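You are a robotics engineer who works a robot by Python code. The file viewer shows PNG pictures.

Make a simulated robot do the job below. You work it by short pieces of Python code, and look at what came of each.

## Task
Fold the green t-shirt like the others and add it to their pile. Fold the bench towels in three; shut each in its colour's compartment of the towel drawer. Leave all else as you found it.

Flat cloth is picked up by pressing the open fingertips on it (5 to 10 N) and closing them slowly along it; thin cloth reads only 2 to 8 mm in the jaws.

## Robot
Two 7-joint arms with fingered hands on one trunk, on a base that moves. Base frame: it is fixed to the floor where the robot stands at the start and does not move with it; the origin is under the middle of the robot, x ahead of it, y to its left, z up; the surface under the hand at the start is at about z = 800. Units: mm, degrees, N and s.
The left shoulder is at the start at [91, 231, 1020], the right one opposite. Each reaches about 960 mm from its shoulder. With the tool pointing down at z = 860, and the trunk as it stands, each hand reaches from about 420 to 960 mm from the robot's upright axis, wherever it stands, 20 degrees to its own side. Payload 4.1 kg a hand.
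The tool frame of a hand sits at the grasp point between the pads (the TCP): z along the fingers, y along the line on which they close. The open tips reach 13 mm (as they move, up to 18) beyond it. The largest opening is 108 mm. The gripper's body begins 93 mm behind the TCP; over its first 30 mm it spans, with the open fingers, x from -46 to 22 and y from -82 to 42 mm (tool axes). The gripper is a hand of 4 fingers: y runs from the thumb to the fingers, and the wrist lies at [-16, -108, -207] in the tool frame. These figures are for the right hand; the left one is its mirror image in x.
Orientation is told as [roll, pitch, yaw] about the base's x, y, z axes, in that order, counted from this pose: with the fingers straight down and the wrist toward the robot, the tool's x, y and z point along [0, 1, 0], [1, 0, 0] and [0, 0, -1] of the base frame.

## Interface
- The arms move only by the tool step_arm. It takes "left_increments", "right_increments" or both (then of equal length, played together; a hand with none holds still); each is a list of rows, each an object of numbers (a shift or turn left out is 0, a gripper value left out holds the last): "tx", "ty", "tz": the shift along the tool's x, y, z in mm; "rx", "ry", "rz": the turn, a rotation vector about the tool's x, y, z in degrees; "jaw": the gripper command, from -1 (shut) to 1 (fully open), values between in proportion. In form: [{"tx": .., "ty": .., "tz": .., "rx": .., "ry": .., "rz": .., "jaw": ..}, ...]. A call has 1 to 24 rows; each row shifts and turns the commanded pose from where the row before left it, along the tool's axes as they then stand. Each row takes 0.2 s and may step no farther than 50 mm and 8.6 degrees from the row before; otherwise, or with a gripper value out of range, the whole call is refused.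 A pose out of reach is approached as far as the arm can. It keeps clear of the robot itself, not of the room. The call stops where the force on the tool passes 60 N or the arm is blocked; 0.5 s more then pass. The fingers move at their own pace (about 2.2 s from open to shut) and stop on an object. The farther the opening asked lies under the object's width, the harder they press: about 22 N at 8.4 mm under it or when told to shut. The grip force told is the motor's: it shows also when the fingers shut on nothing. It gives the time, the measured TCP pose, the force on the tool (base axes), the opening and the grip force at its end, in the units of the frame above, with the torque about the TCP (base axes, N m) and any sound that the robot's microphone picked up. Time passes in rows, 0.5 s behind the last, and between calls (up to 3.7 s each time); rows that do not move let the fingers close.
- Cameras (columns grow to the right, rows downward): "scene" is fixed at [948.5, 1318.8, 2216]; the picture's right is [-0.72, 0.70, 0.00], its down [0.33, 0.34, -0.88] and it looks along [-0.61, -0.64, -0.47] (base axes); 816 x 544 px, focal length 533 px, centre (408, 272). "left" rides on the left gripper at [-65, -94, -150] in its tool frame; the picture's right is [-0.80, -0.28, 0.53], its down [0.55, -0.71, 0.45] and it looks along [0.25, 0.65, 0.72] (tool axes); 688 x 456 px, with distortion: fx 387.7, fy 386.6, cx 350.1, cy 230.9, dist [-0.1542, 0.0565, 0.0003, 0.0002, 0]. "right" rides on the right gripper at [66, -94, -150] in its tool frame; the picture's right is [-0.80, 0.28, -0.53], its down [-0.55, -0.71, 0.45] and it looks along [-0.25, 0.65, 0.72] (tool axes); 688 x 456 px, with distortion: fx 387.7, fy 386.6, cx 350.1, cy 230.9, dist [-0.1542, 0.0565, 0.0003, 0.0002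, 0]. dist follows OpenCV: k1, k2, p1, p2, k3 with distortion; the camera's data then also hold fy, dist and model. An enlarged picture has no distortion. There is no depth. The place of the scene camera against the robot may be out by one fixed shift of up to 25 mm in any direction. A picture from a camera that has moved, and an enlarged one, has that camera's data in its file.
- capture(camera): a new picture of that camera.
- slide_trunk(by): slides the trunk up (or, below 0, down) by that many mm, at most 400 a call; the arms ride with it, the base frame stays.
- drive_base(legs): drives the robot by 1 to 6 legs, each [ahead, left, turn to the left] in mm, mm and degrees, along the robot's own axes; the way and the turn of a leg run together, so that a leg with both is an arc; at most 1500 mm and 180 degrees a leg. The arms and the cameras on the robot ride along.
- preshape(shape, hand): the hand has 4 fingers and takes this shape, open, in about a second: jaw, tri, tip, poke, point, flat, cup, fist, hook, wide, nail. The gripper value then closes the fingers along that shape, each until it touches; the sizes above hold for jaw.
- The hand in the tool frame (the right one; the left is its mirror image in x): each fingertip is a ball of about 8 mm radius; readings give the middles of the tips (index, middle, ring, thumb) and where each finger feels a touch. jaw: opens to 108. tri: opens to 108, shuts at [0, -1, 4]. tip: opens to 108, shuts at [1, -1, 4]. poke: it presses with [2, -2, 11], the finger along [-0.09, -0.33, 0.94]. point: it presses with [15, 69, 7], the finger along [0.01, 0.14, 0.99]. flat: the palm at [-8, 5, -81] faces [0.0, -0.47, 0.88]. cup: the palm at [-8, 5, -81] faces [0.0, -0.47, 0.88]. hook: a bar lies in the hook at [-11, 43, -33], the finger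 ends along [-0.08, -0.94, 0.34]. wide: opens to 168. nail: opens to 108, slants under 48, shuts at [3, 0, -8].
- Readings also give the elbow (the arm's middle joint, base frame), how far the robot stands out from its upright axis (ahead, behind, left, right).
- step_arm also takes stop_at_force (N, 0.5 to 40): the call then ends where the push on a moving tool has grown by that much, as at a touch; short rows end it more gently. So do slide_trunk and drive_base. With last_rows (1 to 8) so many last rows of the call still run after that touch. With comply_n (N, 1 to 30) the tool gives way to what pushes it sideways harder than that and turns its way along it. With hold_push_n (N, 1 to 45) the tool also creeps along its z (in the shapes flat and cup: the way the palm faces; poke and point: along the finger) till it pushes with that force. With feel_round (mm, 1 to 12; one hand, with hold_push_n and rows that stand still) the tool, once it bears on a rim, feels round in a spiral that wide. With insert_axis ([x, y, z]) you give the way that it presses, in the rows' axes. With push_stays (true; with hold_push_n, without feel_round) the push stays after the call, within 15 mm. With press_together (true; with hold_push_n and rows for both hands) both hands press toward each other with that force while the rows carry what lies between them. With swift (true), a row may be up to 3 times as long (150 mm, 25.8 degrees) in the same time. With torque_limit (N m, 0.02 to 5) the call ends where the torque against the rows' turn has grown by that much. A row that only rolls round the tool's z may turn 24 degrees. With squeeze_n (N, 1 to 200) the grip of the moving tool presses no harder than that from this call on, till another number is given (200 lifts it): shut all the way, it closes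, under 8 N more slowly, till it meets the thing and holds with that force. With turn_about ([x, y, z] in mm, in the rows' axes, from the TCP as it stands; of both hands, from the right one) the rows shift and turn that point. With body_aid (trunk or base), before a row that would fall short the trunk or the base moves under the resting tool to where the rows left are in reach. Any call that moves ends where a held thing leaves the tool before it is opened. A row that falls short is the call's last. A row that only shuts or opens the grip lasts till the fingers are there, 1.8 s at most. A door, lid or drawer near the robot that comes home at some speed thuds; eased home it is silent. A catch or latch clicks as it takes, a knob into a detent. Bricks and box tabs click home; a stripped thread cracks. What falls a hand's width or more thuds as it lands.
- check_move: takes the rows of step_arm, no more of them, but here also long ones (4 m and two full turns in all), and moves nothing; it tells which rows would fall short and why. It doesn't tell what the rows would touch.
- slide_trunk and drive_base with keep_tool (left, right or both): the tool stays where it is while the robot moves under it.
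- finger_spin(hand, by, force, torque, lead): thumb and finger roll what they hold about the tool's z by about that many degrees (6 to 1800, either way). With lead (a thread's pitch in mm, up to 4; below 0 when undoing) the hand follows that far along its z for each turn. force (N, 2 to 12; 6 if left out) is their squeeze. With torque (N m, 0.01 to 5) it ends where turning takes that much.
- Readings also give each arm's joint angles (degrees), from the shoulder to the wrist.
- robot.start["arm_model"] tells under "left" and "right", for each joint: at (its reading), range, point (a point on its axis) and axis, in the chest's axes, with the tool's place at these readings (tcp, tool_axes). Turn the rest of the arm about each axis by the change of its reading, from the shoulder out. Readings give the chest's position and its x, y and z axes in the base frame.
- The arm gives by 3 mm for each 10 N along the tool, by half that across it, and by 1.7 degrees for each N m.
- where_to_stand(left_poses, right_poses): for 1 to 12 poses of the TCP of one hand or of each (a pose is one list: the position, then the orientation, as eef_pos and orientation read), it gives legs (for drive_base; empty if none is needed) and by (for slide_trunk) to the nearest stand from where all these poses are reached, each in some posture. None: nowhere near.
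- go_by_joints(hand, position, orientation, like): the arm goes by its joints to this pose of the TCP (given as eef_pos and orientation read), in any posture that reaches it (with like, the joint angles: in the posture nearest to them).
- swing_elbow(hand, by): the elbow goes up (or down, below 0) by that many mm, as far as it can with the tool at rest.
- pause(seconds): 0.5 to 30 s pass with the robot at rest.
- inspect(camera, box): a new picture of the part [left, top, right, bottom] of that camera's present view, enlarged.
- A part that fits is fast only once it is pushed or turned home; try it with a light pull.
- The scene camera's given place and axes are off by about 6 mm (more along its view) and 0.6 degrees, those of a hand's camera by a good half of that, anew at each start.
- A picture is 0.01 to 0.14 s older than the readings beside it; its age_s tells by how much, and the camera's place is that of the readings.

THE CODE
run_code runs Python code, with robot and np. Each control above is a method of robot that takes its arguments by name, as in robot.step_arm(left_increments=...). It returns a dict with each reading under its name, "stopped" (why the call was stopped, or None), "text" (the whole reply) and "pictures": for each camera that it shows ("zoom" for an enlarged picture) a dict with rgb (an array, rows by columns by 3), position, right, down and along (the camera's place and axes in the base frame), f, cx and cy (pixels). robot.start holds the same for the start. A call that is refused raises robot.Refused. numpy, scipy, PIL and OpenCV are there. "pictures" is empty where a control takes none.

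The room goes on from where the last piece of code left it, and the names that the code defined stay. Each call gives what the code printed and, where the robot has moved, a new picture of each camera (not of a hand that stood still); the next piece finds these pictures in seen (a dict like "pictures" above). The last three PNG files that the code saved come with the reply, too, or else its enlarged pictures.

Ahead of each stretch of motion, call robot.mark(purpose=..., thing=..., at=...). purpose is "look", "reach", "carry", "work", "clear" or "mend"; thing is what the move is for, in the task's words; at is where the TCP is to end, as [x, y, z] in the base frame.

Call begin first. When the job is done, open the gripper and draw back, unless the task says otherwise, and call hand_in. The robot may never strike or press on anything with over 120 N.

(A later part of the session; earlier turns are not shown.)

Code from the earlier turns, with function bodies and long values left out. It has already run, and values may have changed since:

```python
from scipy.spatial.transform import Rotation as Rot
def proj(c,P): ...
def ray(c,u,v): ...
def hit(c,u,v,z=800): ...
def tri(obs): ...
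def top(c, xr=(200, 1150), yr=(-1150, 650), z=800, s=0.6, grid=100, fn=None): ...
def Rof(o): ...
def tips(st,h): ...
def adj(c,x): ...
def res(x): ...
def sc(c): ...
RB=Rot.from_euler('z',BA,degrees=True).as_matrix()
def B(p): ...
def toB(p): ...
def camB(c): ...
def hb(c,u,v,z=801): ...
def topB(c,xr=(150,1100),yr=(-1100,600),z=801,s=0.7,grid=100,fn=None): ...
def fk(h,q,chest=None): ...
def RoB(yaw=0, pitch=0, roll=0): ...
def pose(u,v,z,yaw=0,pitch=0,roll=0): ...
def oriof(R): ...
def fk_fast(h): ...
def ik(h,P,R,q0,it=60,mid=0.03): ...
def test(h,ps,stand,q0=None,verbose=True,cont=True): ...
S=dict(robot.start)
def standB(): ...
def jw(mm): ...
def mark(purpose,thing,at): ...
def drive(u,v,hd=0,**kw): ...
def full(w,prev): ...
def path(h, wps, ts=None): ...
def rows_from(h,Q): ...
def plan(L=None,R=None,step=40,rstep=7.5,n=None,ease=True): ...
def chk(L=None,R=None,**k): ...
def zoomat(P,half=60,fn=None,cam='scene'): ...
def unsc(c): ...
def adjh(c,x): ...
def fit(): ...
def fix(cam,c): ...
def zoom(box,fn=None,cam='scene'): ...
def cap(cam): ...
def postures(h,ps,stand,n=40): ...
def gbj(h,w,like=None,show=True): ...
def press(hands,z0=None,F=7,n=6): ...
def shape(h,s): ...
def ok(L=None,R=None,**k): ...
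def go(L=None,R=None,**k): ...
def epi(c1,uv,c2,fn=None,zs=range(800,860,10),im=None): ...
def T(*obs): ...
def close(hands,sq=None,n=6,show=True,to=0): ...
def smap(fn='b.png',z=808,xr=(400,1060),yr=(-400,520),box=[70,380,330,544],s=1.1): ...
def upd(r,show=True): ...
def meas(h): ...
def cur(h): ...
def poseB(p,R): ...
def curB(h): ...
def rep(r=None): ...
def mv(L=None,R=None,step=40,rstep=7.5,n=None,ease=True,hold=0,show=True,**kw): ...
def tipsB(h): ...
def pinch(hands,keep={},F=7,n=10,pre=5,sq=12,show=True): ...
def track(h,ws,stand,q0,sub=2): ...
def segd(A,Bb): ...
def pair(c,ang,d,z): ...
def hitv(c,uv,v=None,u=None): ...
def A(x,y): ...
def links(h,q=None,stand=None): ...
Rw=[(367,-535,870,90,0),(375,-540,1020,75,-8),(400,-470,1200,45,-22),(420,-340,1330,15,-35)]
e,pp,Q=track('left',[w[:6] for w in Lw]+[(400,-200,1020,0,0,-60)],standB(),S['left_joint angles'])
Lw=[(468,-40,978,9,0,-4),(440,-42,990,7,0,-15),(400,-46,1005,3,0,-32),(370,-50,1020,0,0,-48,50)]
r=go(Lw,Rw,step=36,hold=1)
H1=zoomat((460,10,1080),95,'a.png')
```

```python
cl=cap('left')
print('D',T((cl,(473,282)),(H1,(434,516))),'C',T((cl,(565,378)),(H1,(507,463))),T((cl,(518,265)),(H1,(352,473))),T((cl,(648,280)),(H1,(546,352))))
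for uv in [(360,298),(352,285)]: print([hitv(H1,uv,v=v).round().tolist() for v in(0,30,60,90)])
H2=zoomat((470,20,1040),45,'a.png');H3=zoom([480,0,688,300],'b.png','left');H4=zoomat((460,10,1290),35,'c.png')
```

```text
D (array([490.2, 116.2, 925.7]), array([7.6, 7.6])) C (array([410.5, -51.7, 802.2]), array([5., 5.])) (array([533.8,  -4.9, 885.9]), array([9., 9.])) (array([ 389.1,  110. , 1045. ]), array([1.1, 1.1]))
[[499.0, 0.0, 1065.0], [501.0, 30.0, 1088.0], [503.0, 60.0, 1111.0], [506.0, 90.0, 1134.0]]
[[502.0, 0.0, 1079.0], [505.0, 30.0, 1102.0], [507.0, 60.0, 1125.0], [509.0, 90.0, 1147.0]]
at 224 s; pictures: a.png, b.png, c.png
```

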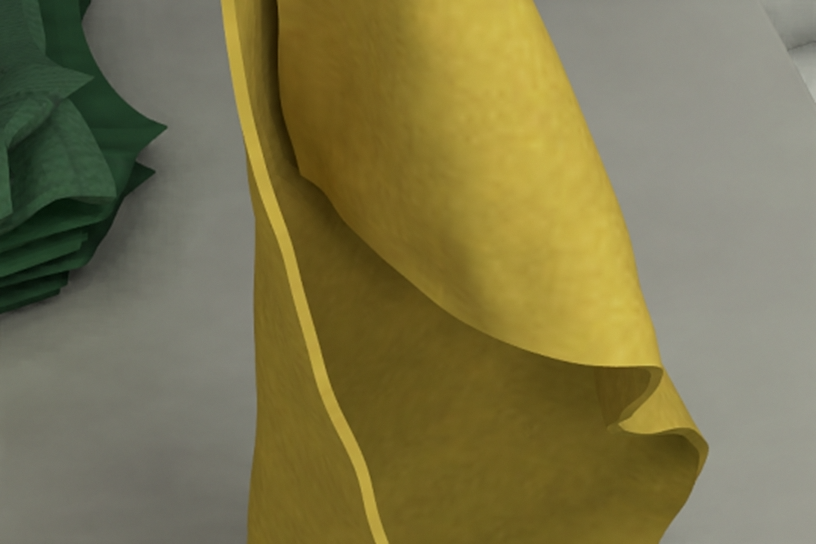

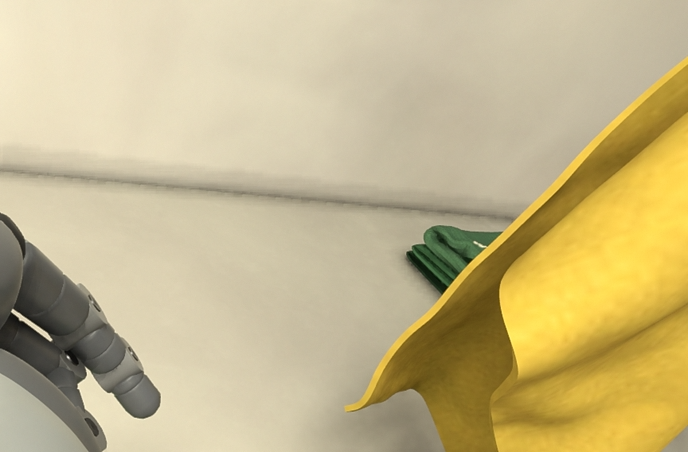

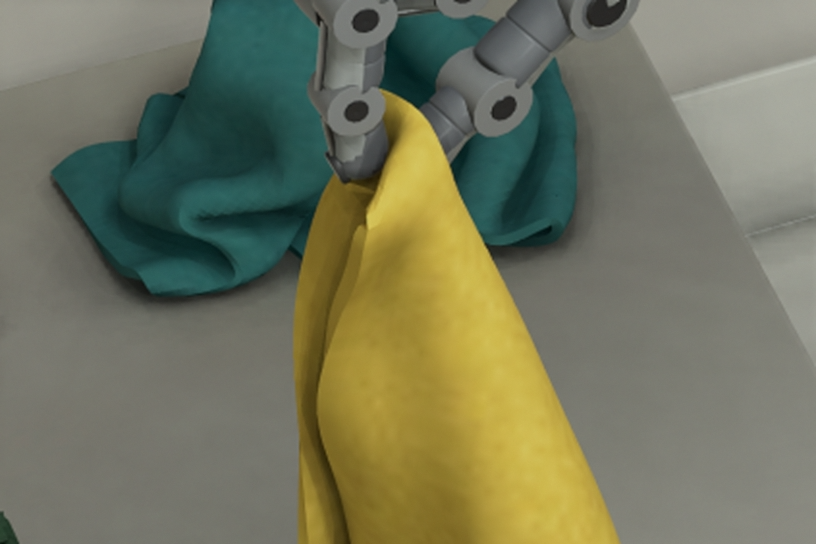

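```python
qL0=[90,60,-75,110,-105,70,-115];qR0=[80,65,-70,115,70,-60,55]
def both(Lp,Rp,st_,ql=qL0,qr=qR0,tag=''):
    eL,pL,QL=track('left',Lp,st_,ql);eR,pR,QR=track('right',Rp,st_,qr)
    print(tag,st_,eL.round(),eR.round(),[round(segd(a,b)) for a,b in zip(pL,pR)]);return QL,QR,pL,pR
for un in (520,560):
  for dv in (0,80):
    st_=(0,-dv,1050,0)
    a=both([(un,215,815,10,0,0),(un,75,950,10,0,10),(un,-65,835,10,0,25)],[(un+265,205,815,55,0,0),(un+265,75,950,55,-10,0),(un+265,-55,835,55,-25,0)],st_,tag='F1');print(a[0][-1].round(),a[1][0].round())
    st_=(0,dv,1050,0)
    a=both([(un+265,-205,815,-40,0,0),(un+265,-75,950,-30,-5,-10),(un+265,55,835,-25,-10,-25)],[(un,-205,815,55,0,0),(un,-75,950,55,8,0),(un,55,835,55,20,0)],st_,tag='F2');print(a[0][[0,-1]].round(),a[1][-1].round())
```

```text
F1 (0, 0, 1050, 0) [0. 0. 0. 0. 0.] [3. 0. 0. 0. 0.] [241, 257, 254, 241, 210]
[ 103.   14.  -87.   87. -111.  105.  -87.] [ 92.  -6. -67.  21.  91. -51. -14.]
F2 (0, 0, 1050, 0) [28. 10.  0.  2. 19.] [0. 0. 0. 0. 0.] [229, 242, 246, 242, 230]
[[  92.    5.  -84.   31.  -90.   42. -169.]
 [  64.   40.  -51.   64.  -94.   44. -169.]] [ 89.  35. -80. 115.  79. -70.  45.]
F1 (0, -80, 1050, 0) [0. 0. 0. 0. 0.] [42.  0. 25. 54. 70.] [226, 197, 161, 115, 84]
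[  99.   25.  -87.  100. -113.  106.  -86.] [ 93. -13. -72.  18.  93. -46.  -9.]
F2 (0, 80, 1050, 0) [46. 19.  0.  0.  5.] [0. 0. 0. 0. 0.] [216, 234, 246, 244, 236]
[[  94.   -6.  -84.   18.  -90.   39. -169.]
 [  71.   33.  -59.   58.  -90.   40. -169.]] [ 85.  47. -79. 123.  80. -69.  41.]
F1 (0, 0, 1050, 0) [0. 0. 0. 0. 0.] [39.  0. 16. 39. 47.] [212, 178, 129, 81, 44]
[ 102.   14.  -87.   81. -113.  102.  -93.] [ 93. -10. -65.  10.  94. -49. -23.]
F2 (0, 0, 1050, 0) [49. 30. 17. 18. 38.] [0. 0. 0. 0. 0.] [209, 223, 229, 226, 222]
[[  92.    3.  -86.   25.  -90.   39. -169.]
 [  68.   37.  -53.   55.  -94.   42. -169.]] [ 90.  34. -80. 108.  82. -68.  38.]
F1 (0, -80, 1050, 0) [0. 0. 0. 0. 0.] [83. 30.  1. 28. 43.] [197, 205, 156, 115, 75]
[  98.   25.  -87.   94. -115.  103.  -92.] [ 92. -14. -71.  13.  94. -45. -14.]
F2 (0, 80, 1050, 0) [71. 40. 20. 14. 25.] [0. 0. 0. 0. 0.] [193, 214, 226, 230, 228]
[[  95.  -10.  -85.    9.  -90.   37. -169.]
 [  71.   28.  -53.   49.  -97.   42. -169.]] [ 86.  45. -80. 115.  82. -68.  34.]
at 224 s; pictures: none, as the robot has not moved
```

```python
H5=zoomat((490,100,940),36,'a.png');H6=zoom([440,170,640,400],'b.png','left')
```

```text
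at 228 s; pictures: a.png, b.png
```

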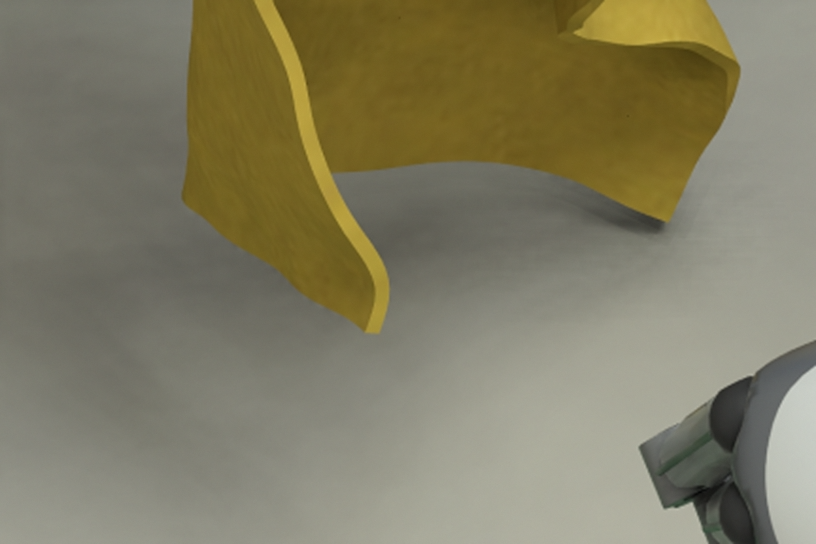

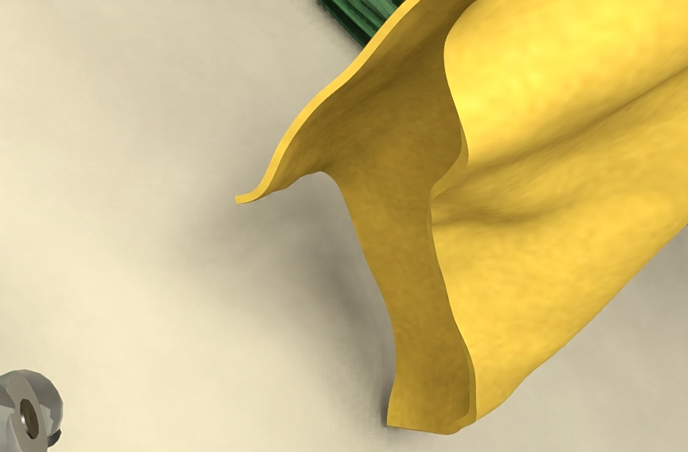

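```python
print('D',T((H6,(236,200)),(H5,(372,333))),'C',T((H6,(388,426)),(H5,(667,221))),'bend',T((H6,(326,172)),(H5,(183,202))),'edge',T((H6,(262,188)),(H5,(382,280))))
im=None
for uv in [(236,200),(262,188),(290,135),(326,172),(388,426)]: im=epi(H6,uv,H5,im=im,zs=range(800,1001,20))
im.save('a.png')
```

```text
D (array([502.1,  85.4, 909.9]), array([0.3, 0.3])) C (array([398. , -42.6, 791.4]), array([1.6, 1.6])) bend (array([537.1, -30.3, 882.1]), array([0.9, 0.9])) edge (array([496.1,  82.6, 926.6]), array([0.7, 0.7]))
at 228 s; pictures: a.png
```

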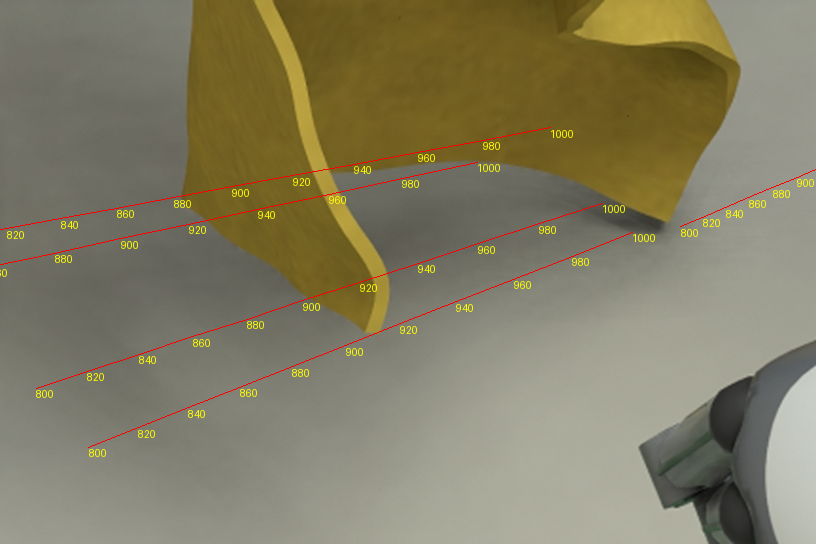

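```python
mark('reach','yellow towel',(504,72,930))
go(L=[(460,200,975,10,0,-56,50),(492,135,945,14,0,-60,50)],step=35,hold=2)
H5=zoomat((495,100,935),36,'a.png');H6=zoom([290,200,490,380],'b.png','left');print(tipsB('left')[[0,3]])
```

```text
L [494.6, 134.3, 943.6, 13.9, 0.0, -59.9] F [-0.2, -0.5, -0.5] w 50.4 g 0.1 q [106, 61, -134, 115, -36, -33, -141]
  R [457.9, 5.3, 1331.6, 14.8, -35.0, -0.1] F [-0.7, -0.3, -0.6] w 12.1 g 13.9 q [110, 63, -61, 123, 59, -79, 77]
  t 230.8 stand [-143.5, 66.6, 1098.2, 0.2]
[[526.6 138.6 941.6]
 [462.6 125.4 939.2]]
at 231 s; pictures: scene, left, a.png, b.png
```

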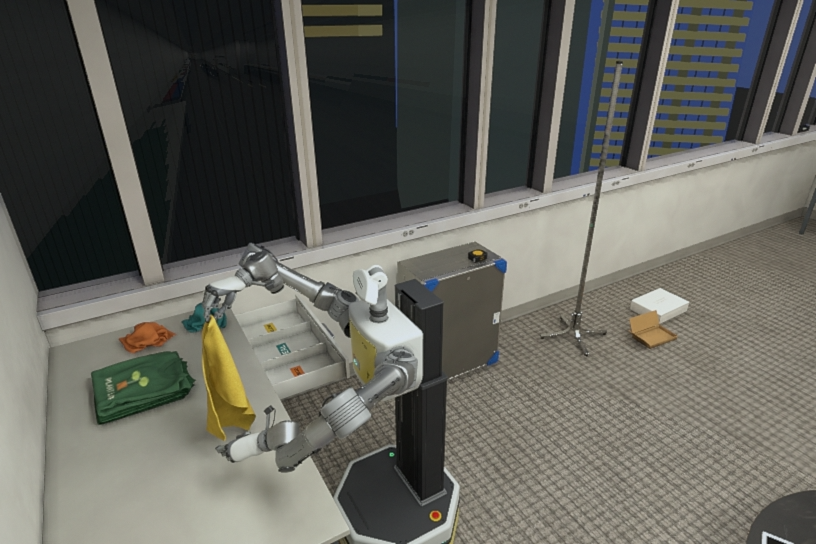

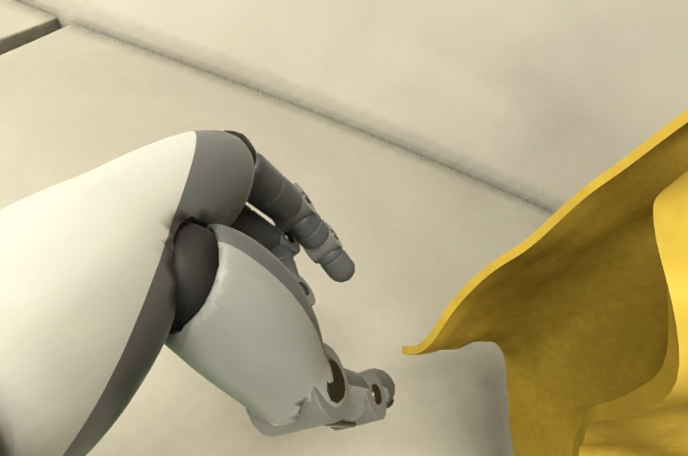

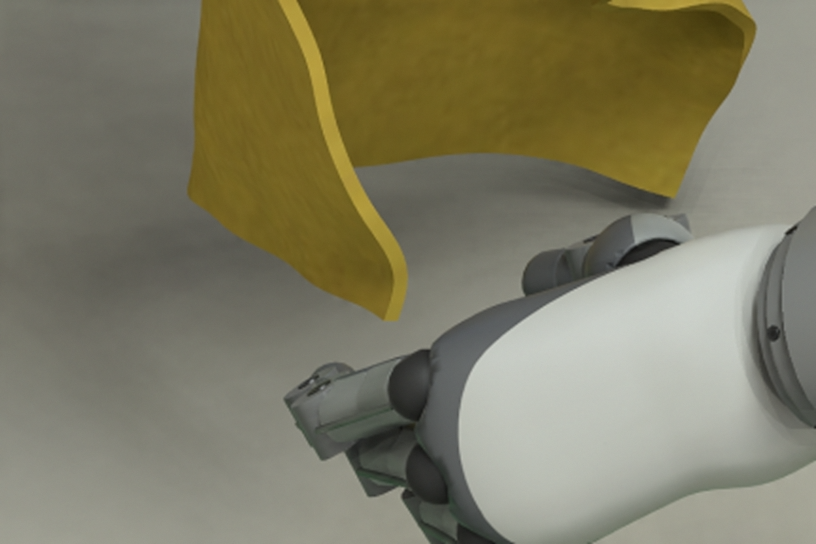

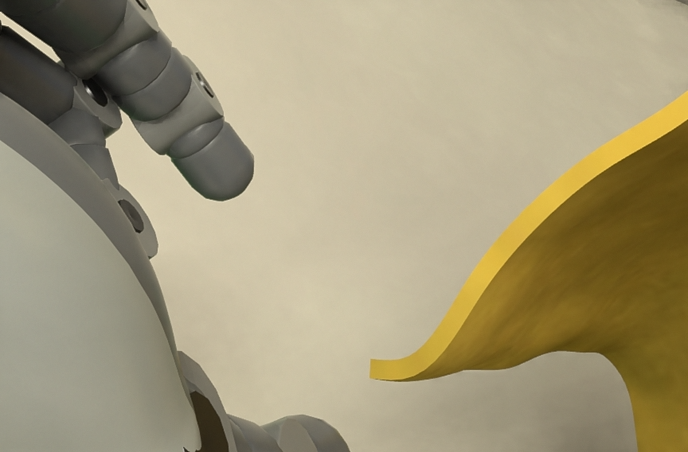

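```python
D,e=T((H6,(371,369)),(H5,(392,320)));print(D,e,T((H6,(428,355)),(H5,(401,272))))
G=D+18*np.array([0.29,-0.94,-0.2])+18*np.array([-0.25,-0.1,0.96]);print(G)
g=(G[0]-1,G[1]+2,G[2]+1,14,0,-60)
Lw=[g,(520,140,1000,10,-3,-45),(570,230,1100,5,-8,-25),(620,275,1160,0,-12,-8)]
Rw=[(458,6,1331,15,-35,0),(490,-30,1300,10,-30,0),(560,-90,1225,5,-20,0),(620,-125,1160,0,-12,0)]
print(ok(Lw,Rw),ok(Lw+[(640,275,1100,0,-12,0),(380,275,830,0,-20,0)],Rw+[(640,-125,1100,0,-12,0),(380,-125,830,0,-20,0)]))
a=both(Lw+[(640,275,1100,0,-12,0),(380,275,830,0,-20,0)],Rw+[(640,-125,1100,0,-12,0),(380,-125,830,0,-20,0)],standB(),S['left_joint angles'],S['right_joint angles']);print(a[0].round())
```

```text
[502.5  85.1 910.2] [0.6 0.6] (array([497.4,  81. , 924.9]), array([1., 1.]))
[503.22  66.38 923.88]
CHECK: ['left hand would fall short: row 8, 9, 10, 11, 12 (row 8: joint 3, 7 at its end (1 is at the shoulder); short by 34.0 mm and 5.0 degrees; another posture of the arm reaches the last pose; with body_aid the robot looks for a place from which the rows are in reach)']
CHECK: ['left hand would fall short: row 8, 9, 10, 11, 12, 13, 14, 15, 16, 17, 18, 19, 20, 21, 22, 23, 24 (row 8: joint 3, 7 at its end (1 is at the shoulder); short by 33.0 mm and 5.0 degrees; another posture of the arm reaches the last pose; with body_aid the robot looks for a place from which the rows are in reach)']
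False False
 [-1.43495941e+02  6.65778857e+01  1.09820000e+03  2.00000000e-01] [0. 0. 0. 0. 0. 0. 0. 0. 0. 0. 0.] [0. 0. 0. 0. 0. 0. 0. 0. 0. 0. 0.] [388, 355, 336, 324, 344, 365, 400, 400, 400, 400, 400]
[[ 105.   49. -133.  112.  -27.  -40. -141.]
 [ 114.   54. -138.  112.  -26.  -29. -146.]
 [ 123.   57. -143.  111.  -24.  -18. -150.]
 [ 132.   57. -144.   99.  -58.    3. -119.]
 [ 130.   63. -134.   90.  -60.   20. -131.]
 [ 130.   62. -131.   83.  -60.   29. -140.]
 [ 130.   59. -129.   75.  -61.   35. -148.]
 [ 129.   56. -131.   75.  -65.   34. -144.]
 [ 128.   53. -134.   74.  -70.   32. -140.]
 [ 131.   55. -137.  112. -131.   37.  -70.]
 [  94.   64. -109.  140. -161.   77.  -63.]]
at 231 s; pictures: scene
```

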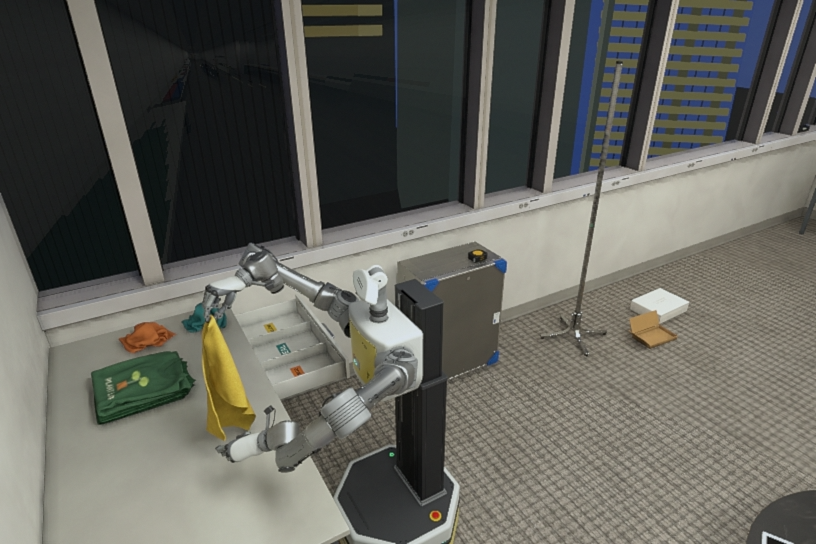

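```python
print(toB(S['left_elbow']).round())
upd(robot.swing_elbow(hand='left',by=-190));print(toB(S['left_elbow']).round())
print(ok(Lw,Rw),ok(Lw+[(640,275,1100,0,-12,0),(380,275,830,0,-20,0)],Rw+[(640,-125,1100,0,-12,0),(380,-125,830,0,-20,0)]))
```

```text
[ 229.  518. 1257.]
  L [492.8, 134.1, 943.8, 13.9, 0.0, -59.8] F [-0.8, 0.3, 0.0] w 50.4 g 0.1 q [86, 67, -109, 119, -18, -31, -172]
  R [458.0, 5.2, 1331.6, 14.9, -34.9, -0.1] F [0.5, -0.6, -0.3] w 12.1 g 14.5 q [110, 63, -61, 123, 59, -79, 77]
  t 232.6 stand [-143.5, 66.6, 1098.4, 0.2]
[ 207.  569. 1171.]
CHECK: ['left hand would fall short: row 8, 9, 10, 11, 12 (row 8: joint 3, 7 at its end (1 is at the shoulder); short by 35.0 mm and 5.0 degrees; another posture of the arm reaches the last pose; with body_aid the robot looks for a place from which the rows are in reach)']
CHECK: ['left hand would fall short: row 8, 9, 10, 11, 12, 13, 14, 15, 16, 17, 18, 19, 20, 21, 22, 23, 24 (row 8: joint 3, 7 at its end (1 is at the shoulder); short by 31.0 mm and 5.0 degrees; another posture of the arm reaches the last pose; with body_aid the robot looks for a place from which the rows are in reach)']
False False
at 233 s; pictures: scene
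```

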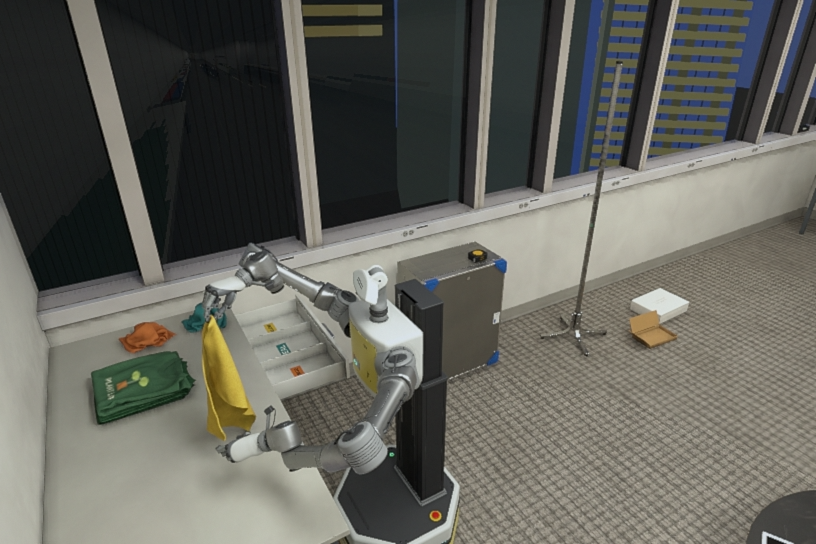

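```python
for p1,p2,y1 in ((-20,-25,10),(-30,-35,10),(-15,-20,30),(-25,-30,25),(-10,-15,45)):
    Lw=[g,(520,120,980,(14+y1)/2,p1,-52),(570,215,1080,y1,p2,-25),(620,275,1160,10,-15,-5)]
    print(p1,p2,y1,ok(Lw+[(640,275,1100,5,-12,0),(380,275,830,5,-15,0)],Rw+[(640,-125,1100,0,-12,0),(380,-125,830,0,-15,0)]))
```

```text
CHECK: ['left hand would fall short: row 9, 10, 11, 12, 13, 14, 15, 16, 17, 18, 19, 20, 21, 22, 23, 24 (row 9: joint 3, 7 at its end (1 is at the shoulder); short by 35.0 mm and 7.0 degrees; another posture of the arm reaches the last pose; with body_aid the robot looks for a place from which the rows are in reach)']
-20 -25 10 False
CHECK: ['left hand would fall short: row 9, 10, 11, 12, 13, 14, 15, 16, 17, 18, 19, 20, 21, 22, 23, 24 (row 9: joint 3, 7 at its end (1 is at the shoulder); short by 20.0 mm and 4.0 degrees; another posture of the arm reaches the last pose; with body_aid the robot looks for a place from which the rows are in reach)']
-30 -35 10 False
CHECK: ['left hand would fall short: row 8, 9, 10, 11, 12, 13, 14, 15, 16, 17, 18, 19, 20, 21, 22, 23, 24 (row 8: joint 3, 7 at its end (1 is at the shoulder); short by 48.0 mm and 11.0 degrees; another posture of the arm reaches the last pose; with body_aid the robot looks for a place from which the rows are in reach)']
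-15 -20 30 False
CHECK: ['left hand would fall short: row 8, 9, 10, 11, 12, 13, 14, 15, 16, 17, 18, 19, 20, 21, 22, 23, 24 (row 8: joint 3, 7 at its end (1 is at the shoulder); short by 15.0 mm and 4.0 degrees; another posture of the arm reaches the last pose; with body_aid the robot looks for a place from which the rows are in reach)']
-25 -30 25 False
CHECK: ['left hand would fall short: row 8, 9, 10, 11, 12, 13, 14, 15, 16, 17, 18, 19, 20, 21, 22, 23, 24 (row 8: joint 3, 7 at its end (1 is at the shoulder); short by 28.0 mm and 7.0 degrees; another posture of the arm reaches the last pose; with body_aid the robot looks for a place from which the rows are in reach)']
-10 -15 45 False
at 233 s; pictures: scene
```

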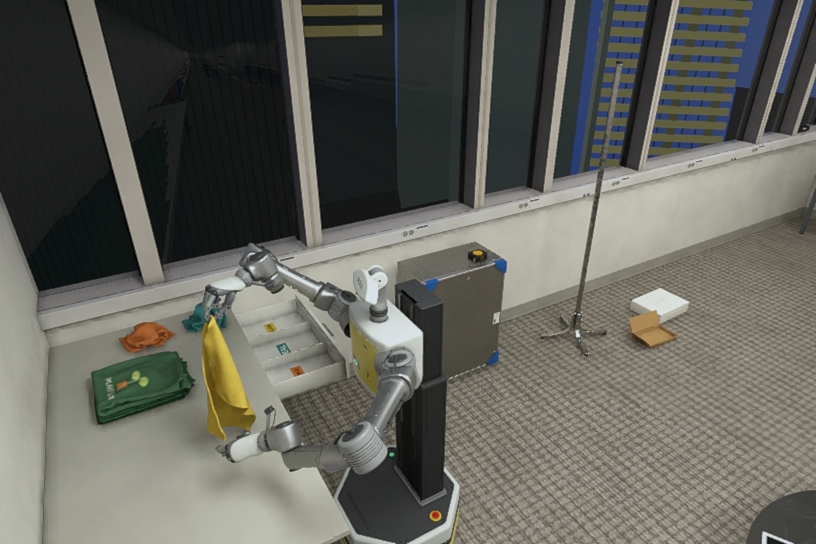

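```python
def solve(h,w,q0,stand=None):
    stand=standB() if stand is None else stand
    Rc=RB@Rot.from_euler('z',stand[3],degrees=True).as_matrix();c=B(stand[:3]);P,R=pose(*w)
    return ik(h,Rc.T@(P-c),Rc.T@R,q0,it=60,mid=0.001)
w=(490,140,955,14,0,-48)
for q0 in ([63,71,-57,111,-98,26,-100],[55,60,-45,111,-110,40,-90]):
    q,e=solve('left',w,q0);print(q.round(),e,links('left',q)[1].round())
    q1=np.array(S['left_joint angles'])
    print([links('left',q1+(q-q1)*t)[3].round().tolist() for t in (0.2,0.4,0.6,0.8)])
```

```text
[  67.   63.  -58.  113. -128.   48.  -73.] 0.001028954654018365 [ 211.  578. 1096.]
[[421.0, 71.0, 994.0], [365.0, 48.0, 997.0], [355.0, 55.0, 971.0], [402.0, 85.0, 946.0]]
[  59.   59.  -47.  113. -128.   53.  -80.] 0.000935643088302647 [ 208.  575. 1051.]
[[416.0, 64.0, 996.0], [356.0, 39.0, 1000.0], [347.0, 45.0, 975.0], [398.0, 76.0, 950.0]]
at 233 s; pictures: none, as the robot has not moved
```

```python
qN=[80,60,-70,110,-110,65,-110];qO=[80,60,-70,120,70,-60,70]
st_=(0,0,1080,0)
paths={'air':[(600,250,1000,5,0,-30),(640,70,945,14,0,-48),(660,100,1000,10,0,-35),(760,210,1150,0,-12,0),(780,210,1100,0,-12,0),(510,210,830,0,-10,0)],
 'F2':[(600,0,950,0,0,0),(765,-205,815,-35,0,0),(765,-75,950,-35,-10,0),(765,55,835,-35,-25,0)],
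 'F1':[(510,210,830,0,0,0),(500,215,815,10,0,0),(500,75,950,10,0,10),(500,-65,835,10,0,25)],
 'far':[(700,140,900,0,0,0),(860,140,815,0,0,0),(710,140,950,0,-15,0),(580,140,835,0,-30,0)],
 'near':[(600,140,900,0,0,0),(480,140,815,0,0,0),(620,140,950,0,10,0),(760,140,835,0,25,0)]}
for n,p in paths.items():
    for fam,q0 in (('N',qN),('O',qO)):
        e,pp,Q=track('left',p,st_,q0,sub=3);print(n,fam,e.round().max(),Q.min(0).round(),Q.max(0).round())
```

```text
air N 0.0 [  70.   60.  -81.   74. -142.   44. -141.] [102.  87. -61. 137. -88.  74. -72.]
air O 0.0 [  16.    8.  -80.   97.   -5. -110.   20.] [ 99.  89. -16. 141.  71. -47. 124.]
F2 N 8.0 [  80.    3.  -87.   27. -124.   18. -169.] [  95.   48.  -73.  100.  -90.   84. -100.]
F2 O 0.0 [ 64.   3. -84.  50.  23. -89.  38.] [ 91.  46. -75. 121.  70. -30. 100.]
F1 N 0.0 [  74.   12.  -85.   90. -130.   72.  -98.] [  97.   72.  -71.  131. -111.  109.  -82.]
F1 O 20.0 [  26.   13.  -91.  112.   21. -112.   54.] [  95.   51.  -28.  141.   69. -110.  120.]
far N 0.0 [  81.   32. -124.   40. -161.   52. -150.] [ 109.   59.  -73.  131. -109.   84.  -41.]
far O 0.0 [ 60.  34. -91.  64.  -8. -89.  59.] [ 81.  58. -78. 134.  59. -54. 106.]
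near N 0.0 [  78.   34.  -78.   42. -131.   75. -155.] [ 91.  61. -74. 133. -91.  83. -86.]
near O 17.0 [  32.   28.  -81.   66.   20. -112.   43.] [ 79.  61. -38. 141.  59. -80.  97.]
at 233 s; pictures: none, as the robot has not moved
```

```python
def tryp(Lw,Rw):
    Qs,rs=plan(Lw,Rw);n=len(rs['left'])
    if n>24: rs={h:rows_from(h,Q[np.linspace(0,n-1,24).round().astype(int)]) for h,Q in Qs.items()}
    r=robot.check_move(**{h+'_increments':x for h,x in rs.items()});return r['text'].split('\n')[0][:170]
Rw=[(458,6,1331,15,-35,0),(490,-30,1300,10,-30,0),(560,-90,1225,5,-20,0),(620,-125,1160,0,-12,0),(640,-125,1100,0,-12,0),(510,-125,960,0,-12,0),(380,-125,830,0,-15,0)]
for y,p,r1_,r2,r3 in ((14,0,-60,-55,-30),(14,-15,-60,-50,-20),(30,-10,-60,-45,-15),(20,-30,-60,-40,-10),(30,-35,-55,-30,0),(14,-20,-70,-55,-20)):
    Lw=[g,(520,140,1000,y,p,r1_),(570,230,1100,y,p,r1_),(620,275,1160,y,p,r1_),(640,275,1100,y,p,r1_),(510,275,960,y,p,r2),(380,275,830,y/2,-15,r3)]
    print(y,p,r1_,r2,r3,tryp(Lw,Rw))
```

```text
14 0 -60 -55 -30 left hand would fall short: row 23, 24 (row 23: joint 3, 7 at its end (1 is at the shoulder); short by 17.0 mm and 4.0 degrees; another posture of the arm reaches the las
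14 -15 -60 -50 -20 left hand would fall short: row 22, 23, 24 (row 22: joint 3, 7 at its end (1 is at the shoulder); short by 34.0 mm and 6.0 degrees; another posture of the arm reaches the
30 -10 -60 -45 -15 left hand would fall short: row 20, 21, 22, 23, 24 (row 20: joint 3, 7 at its end (1 is at the shoulder); short by 35.0 mm and 5.0 degrees; another posture of the arm rea
20 -30 -60 -40 -10 left hand would fall short: row 20, 21, 22, 23, 24 (row 20: joint 3, 7 at its end (1 is at the shoulder); short by 55.0 mm and 8.0 degrees; another posture of the arm rea
30 -35 -55 -30 0 left hand would fall short: row 18, 19, 20, 21, 22, 23, 24 (row 18: joint 3, 7 at its end (1 is at the shoulder); short by 46.0 mm and 8.0 degrees; another posture of the
14 -20 -70 -55 -20 left hand would fall short: row 22, 23, 24 (row 22: joint 3, 7 at its end (1 is at the shoulder); short by 32.0 mm and 7.0 degrees; another posture of the arm reaches the
at 233 s; pictures: scene
```

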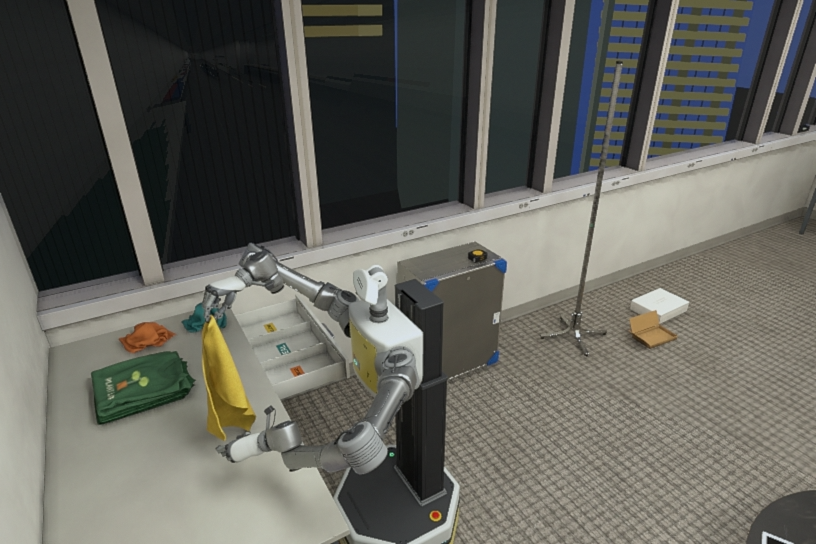

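```python
mark('mend','yellow towel',(490,200,975))
go(L=[(505,300,1000,14,0,-58)],step=40)
q,e=solve('left',(492,230,985,14,0,-42),[58,65,-47,113,-120,55,-85]);print(q.round(),e,links('left',q)[1].round())
q1=np.array(S['left_joint angles'])
print([links('left',q1+(q-q1)*t)[3].round().tolist() for t in (0.2,0.4,0.6,0.8)])
```

```text
L [504.8, 299.7, 1002.3, 14.2, -0.2, -58.3] F [0.9, -0.1, 0.5] w 50.4 g 0.1 q [79, 88, -96, 108, -44, 1, -151]
  R [458.0, 6.0, 1331.7, 14.9, -34.9, -0.2] F [0.1, -0.2, -0.8] w 12.1 g 13.6 q [110, 63, -61, 123, 59, -79, 77]
  t 235.5 stand [-143.5, 66.6, 1098.7, 0.2]
[  59.   71.  -46.  110. -113.   51.  -95.] 0.000387424389254325 [ 160.  620. 1095.]
[[469.0, 250.0, 1001.0], [448.0, 219.0, 991.0], [445.0, 208.0, 981.0], [461.0, 212.0, 977.0]]
at 236 s; pictures: scene, left
```

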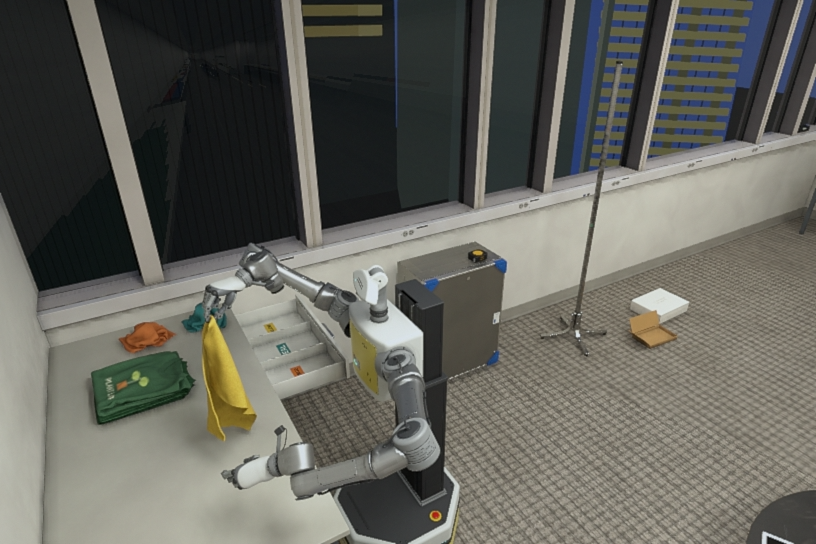

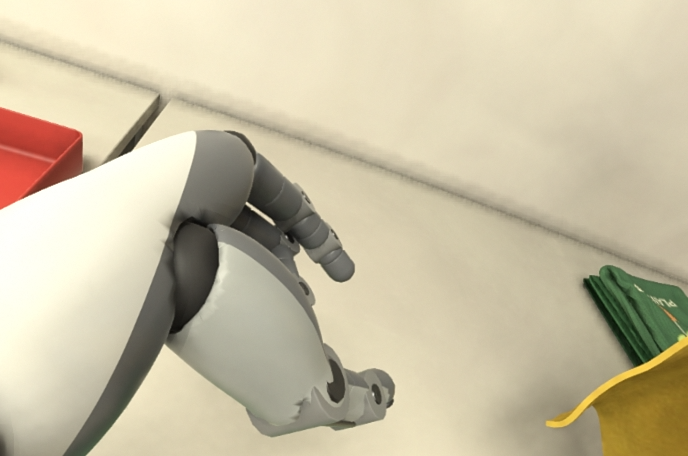

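```python
gbj('left',(492,225,985,8,0,-45),q)
H5=zoomat((450,70,990),60,'a.png');H6=zoom([400,130,688,456],'b.png','left')
```

```text
L [491.5, 225.5, 984.8, 7.9, 0.2, -44.9] F [-0.1, -0.1, -0.6] w 50.4 g 0.1 q [59, 74, -49, 107, -102, 42, -106]
  R [457.8, 5.7, 1331.8, 14.9, -34.9, -0.1] F [-0.2, -0.8, -1.6] w 12.1 g 13.5 q [110, 63, -61, 122, 60, -79, 76]
  t 238.0 stand [-143.5, 66.6, 1095.5, 0.2]
at 238 s; pictures: scene, left, a.png, b.png
```

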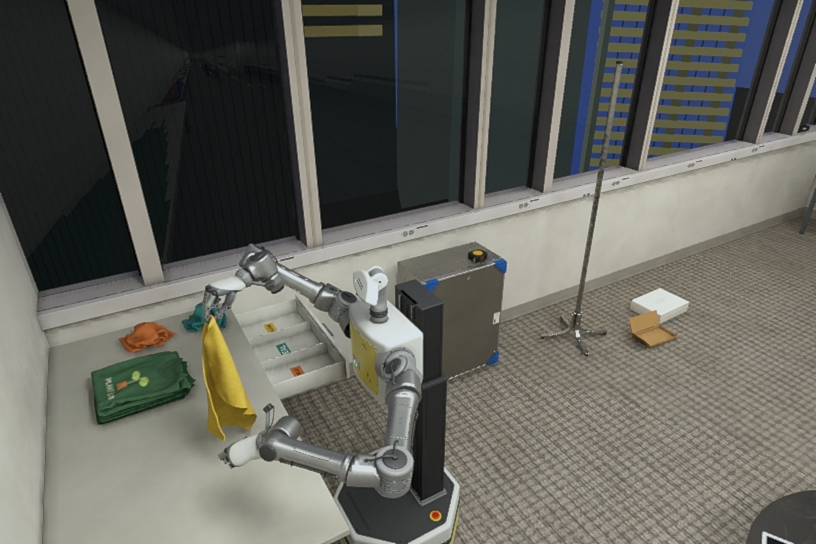

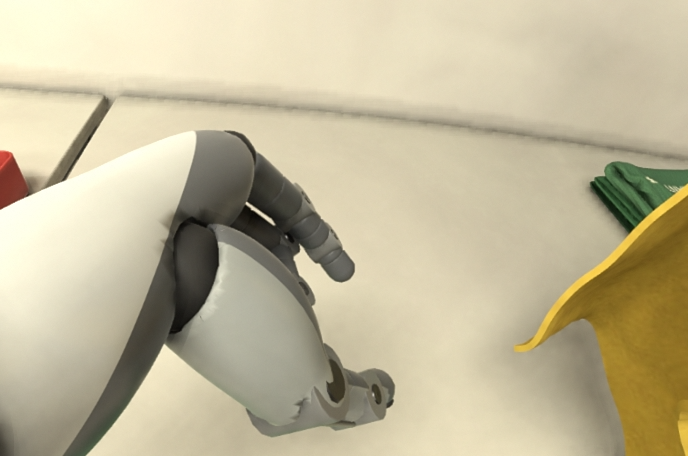

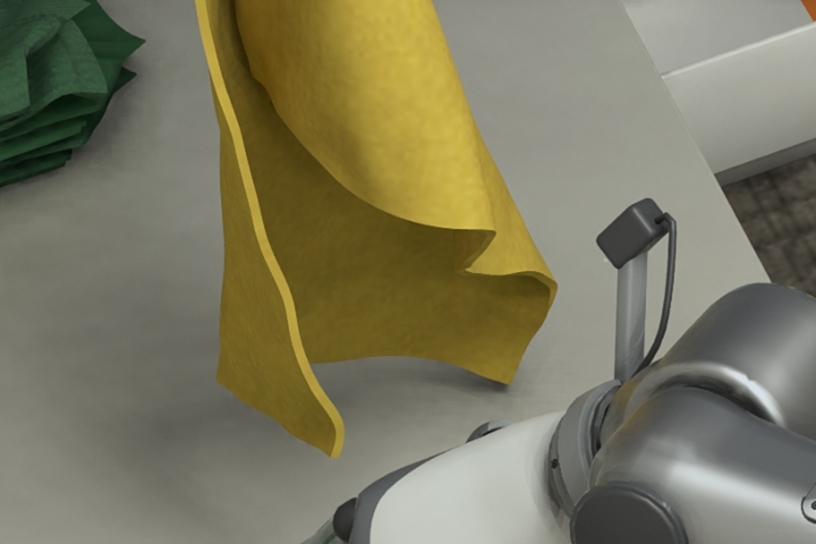

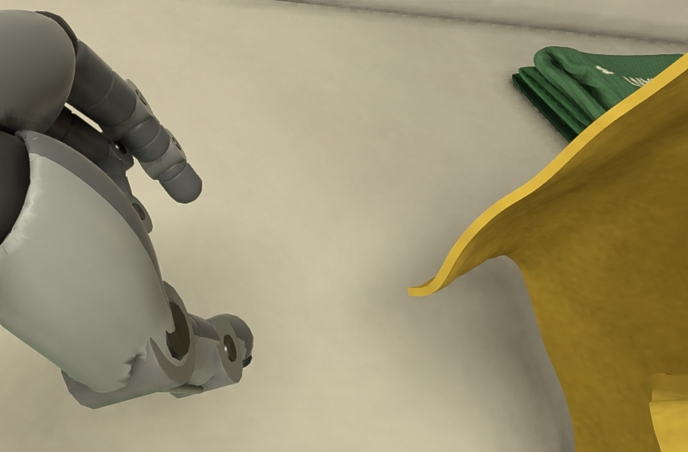

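```python
D,e=T((H6,(409,292)),(H5,(335,458)));print(D,e)
g=(502,68,925,6,0,-47)
Lw=[(499,120,945,6,0,-47),g,(520,140,1000,6,-3,-38),(570,230,1100,4,-8,-20),(620,265,1160,0,-12,-5),(640,275,1100,0,-12,0),(510,275,960,0,-12,0),(380,275,830,0,-15,0)]
Rw=[(458,6,1331,15,-35,0),(458,6,1331,15,-35,0),(490,-30,1300,10,-30,0),(560,-90,1225,5,-20,0),(620,-125,1160,0,-12,0),(640,-125,1100,0,-12,0),(510,-125,960,0,-12,0),(380,-125,830,0,-15,0)]
t_=tryp(Lw,Rw);print(t_)
if t_.startswith('every'):
    mark('reach','yellow towel',g)
    go(L=Lw[:2],step=28,hold=2)
    H5=zoomat((495,80,935),36,'a.png');H6=zoom([260,200,460,400],'b.png','left');print(tipsB('left')[[0,3]])
```

```text
[503.4  81.2 906.9] [0.4 0.4]
every row is in reach
  L [501.2, 67.6, 925.3, 6.2, -0.1, -47.3] F [-0.2, -0.8, -0.8] w 50.4 g 0.1 q [62, 51, -52, 106, -128, 49, -86]
  R [457.1, 4.8, 1330.1, 14.9, -34.9, -0.1] F [0.2, 0.7, -0.2] w 12.1 g 14.1 q [110, 63, -61, 122, 60, -79, 77]
  t 241.5 stand [-143.5, 66.6, 1094.9, 0.2]
[[533.5  68.1 922.6]
 [468.2  64.  920.8]]
at 242 s; pictures: scene, left, a.png, b.png
```

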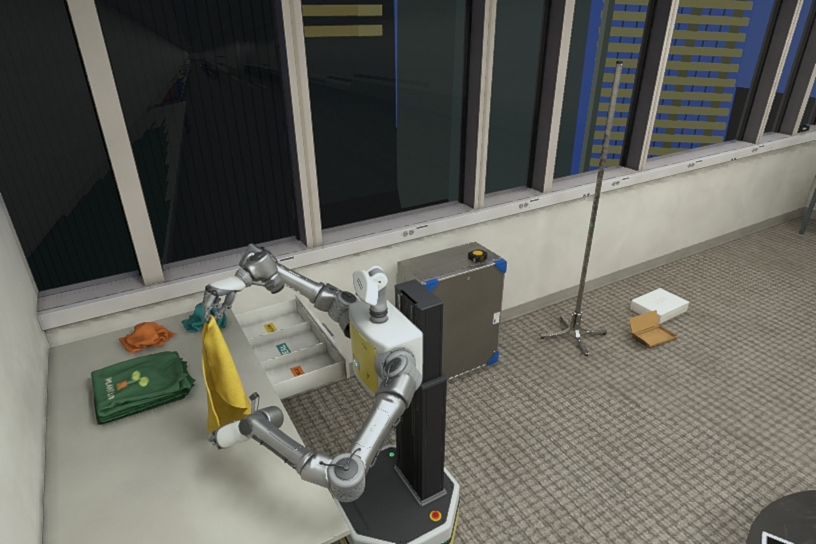

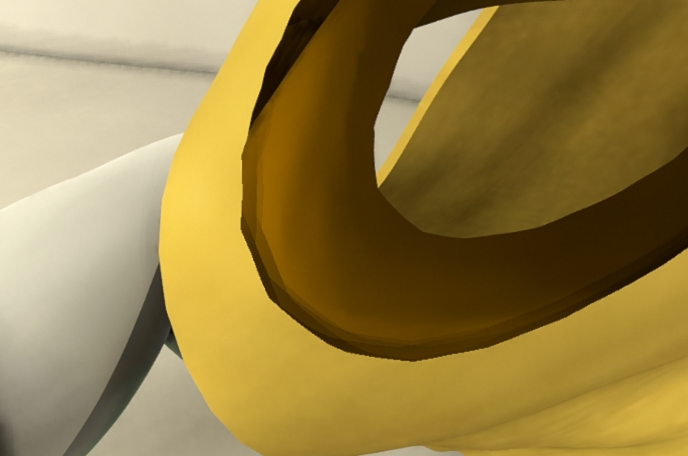

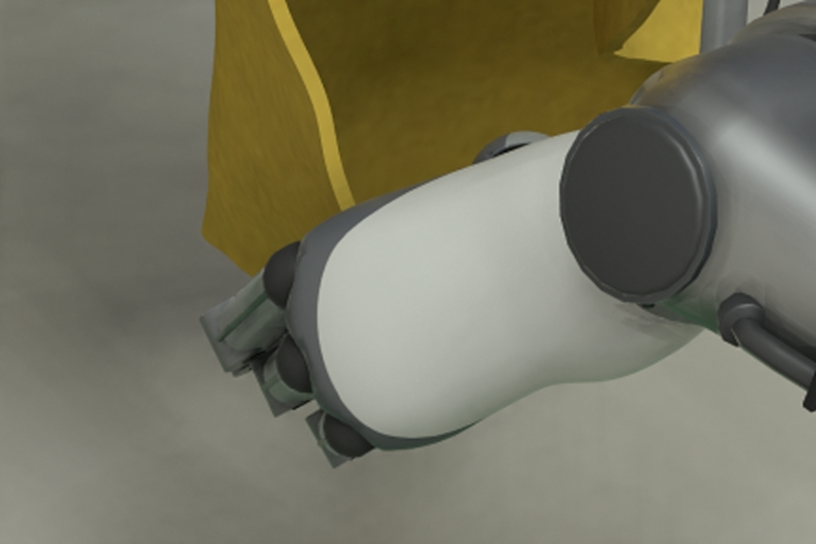

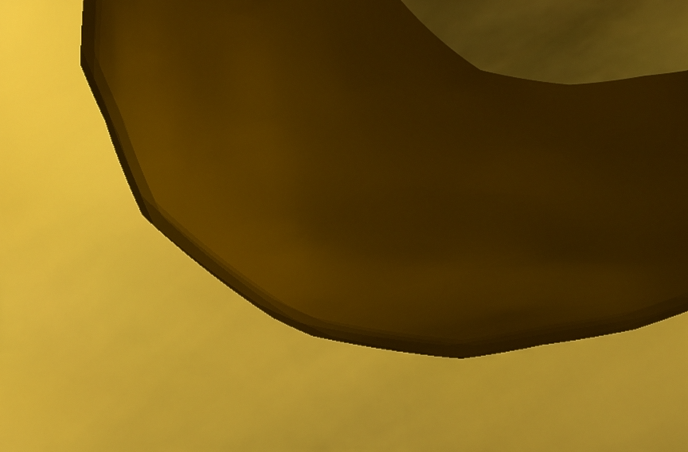

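```python
close(['left'],14,n=5)
mark('work','yellow towel',(620,265,1160))
r=go(Lw[2:5],Rw[2:5],step=32,hold=2)
zoomat((620,70,1020),100,'a.png')
```

```text
L [501.6, 68.2, 925.3, 6.2, -0.1, -47.3] F [-0.1, 0.8, -0.7] w 0.1 g 11.4 q [62, 51, -52, 106, -128, 49, -86]
  R [457.1, 4.8, 1330.1, 14.9, -34.9, -0.1] F [0.1, 0.7, -1.1] w 12.1 g 14.2 q [110, 63, -61, 122, 60, -79, 77]
  t 245.6 stand [-143.5, 66.6, 1094.9, 0.2]
  L [619.6, 263.2, 1162.9, -0.2, -12.2, -4.9] F [0.1, 0.0, -0.5] w 0.1 g 14.2 q [93, 60, -57, 76, -108, 73, -141]
  R [622.0, -123.0, 1161.1, -0.1, -12.1, -0.1] F [-0.8, 0.9, -0.8] w 11.6 g 14.0 q [97, 60, -70, 98, 65, -75, 64]
  t 250.2 stand [-143.5, 66.6, 1099.3, 0.2]
at 250 s; pictures: scene, right, left, a.png
```

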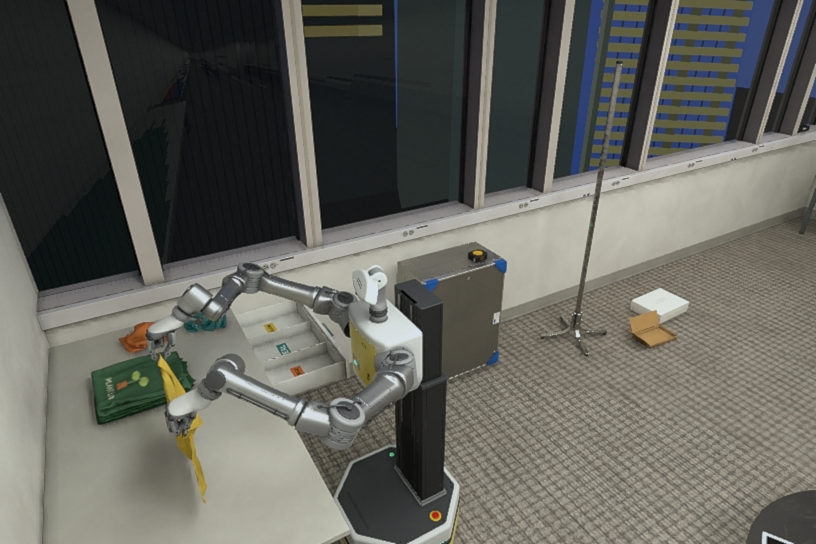

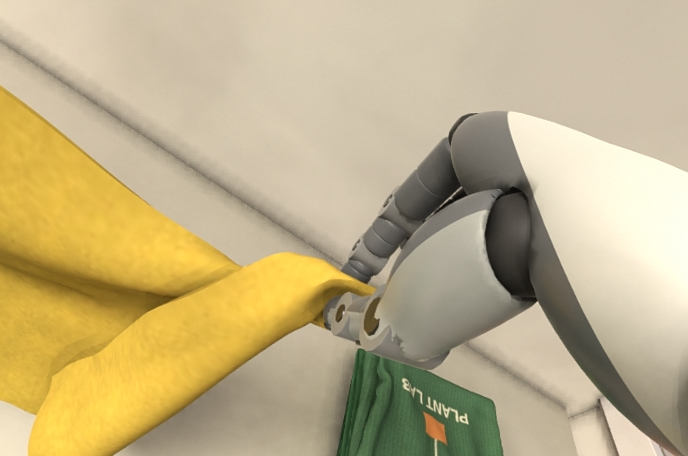

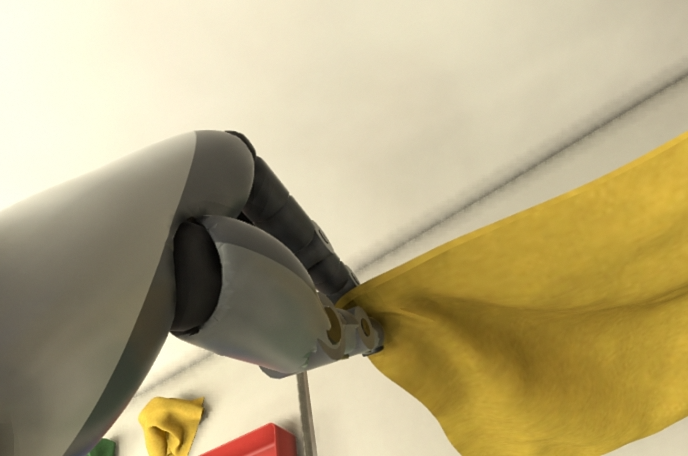

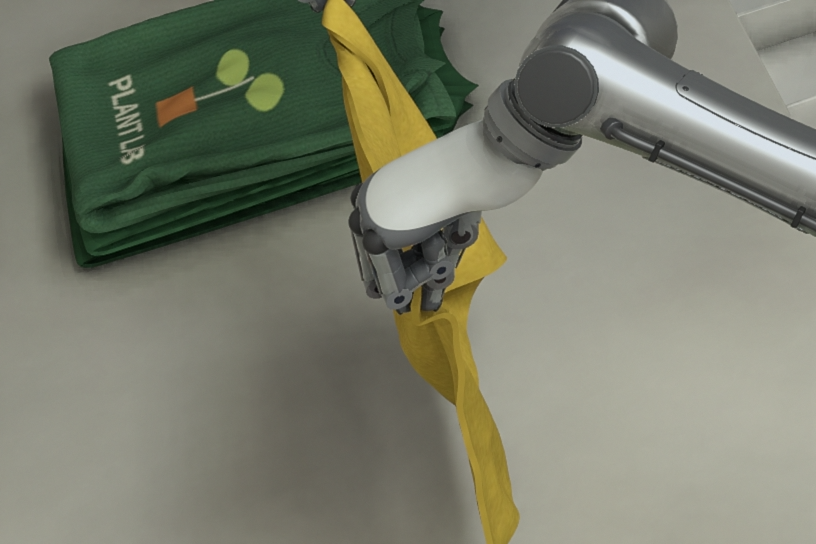

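```python
Lw=[(620,270,1160,0,-12,-5)];Rw=[(620,-125,1160,115,0,-10)]
print(tryp(Lw+[(640,275,1100,0,-12,0),(380,275,830,0,-15,0)],Rw+[(640,-125,1100,115,0,-10),(380,-125,830,100,0,-10)]))
go(Lw,Rw,hold=3)
zoomat((620,70,1020),100,'a.png')
```

```text
right hand would fall short: row 11, 12, 13, 14, 15, 16 (row 11: the arm is stretched; short by 1.0 mm and 4.0 degrees; another posture of the arm reaches the last pose; 
CHECK: ['right hand would fall short: row 17 (row 17: the arm is stretched; short by 2.0 mm and 7.0 degrees; the last pose is in reach with the trunk moved by 50.0 mm; with body_aid the robot looks for a place from which the rows are in reach)']
Traceback (most recent call last):
  File "code95", line 4, in <module>
    go(Lw,Rw,hold=3)
    ~~^^^^^^^^^^^^^^
  File "code27", line 11, in go
    if not ok(L,R,**pk): raise RuntimeError('not in reach, nothing moved')
                         ^^^^^^^^^^^^^^^^^^^^^^^^^^^^^^^^^^^^^^^^^^^^^^^^^
RuntimeError: not in reach, nothing moved
at 252 s; pictures: scene
```

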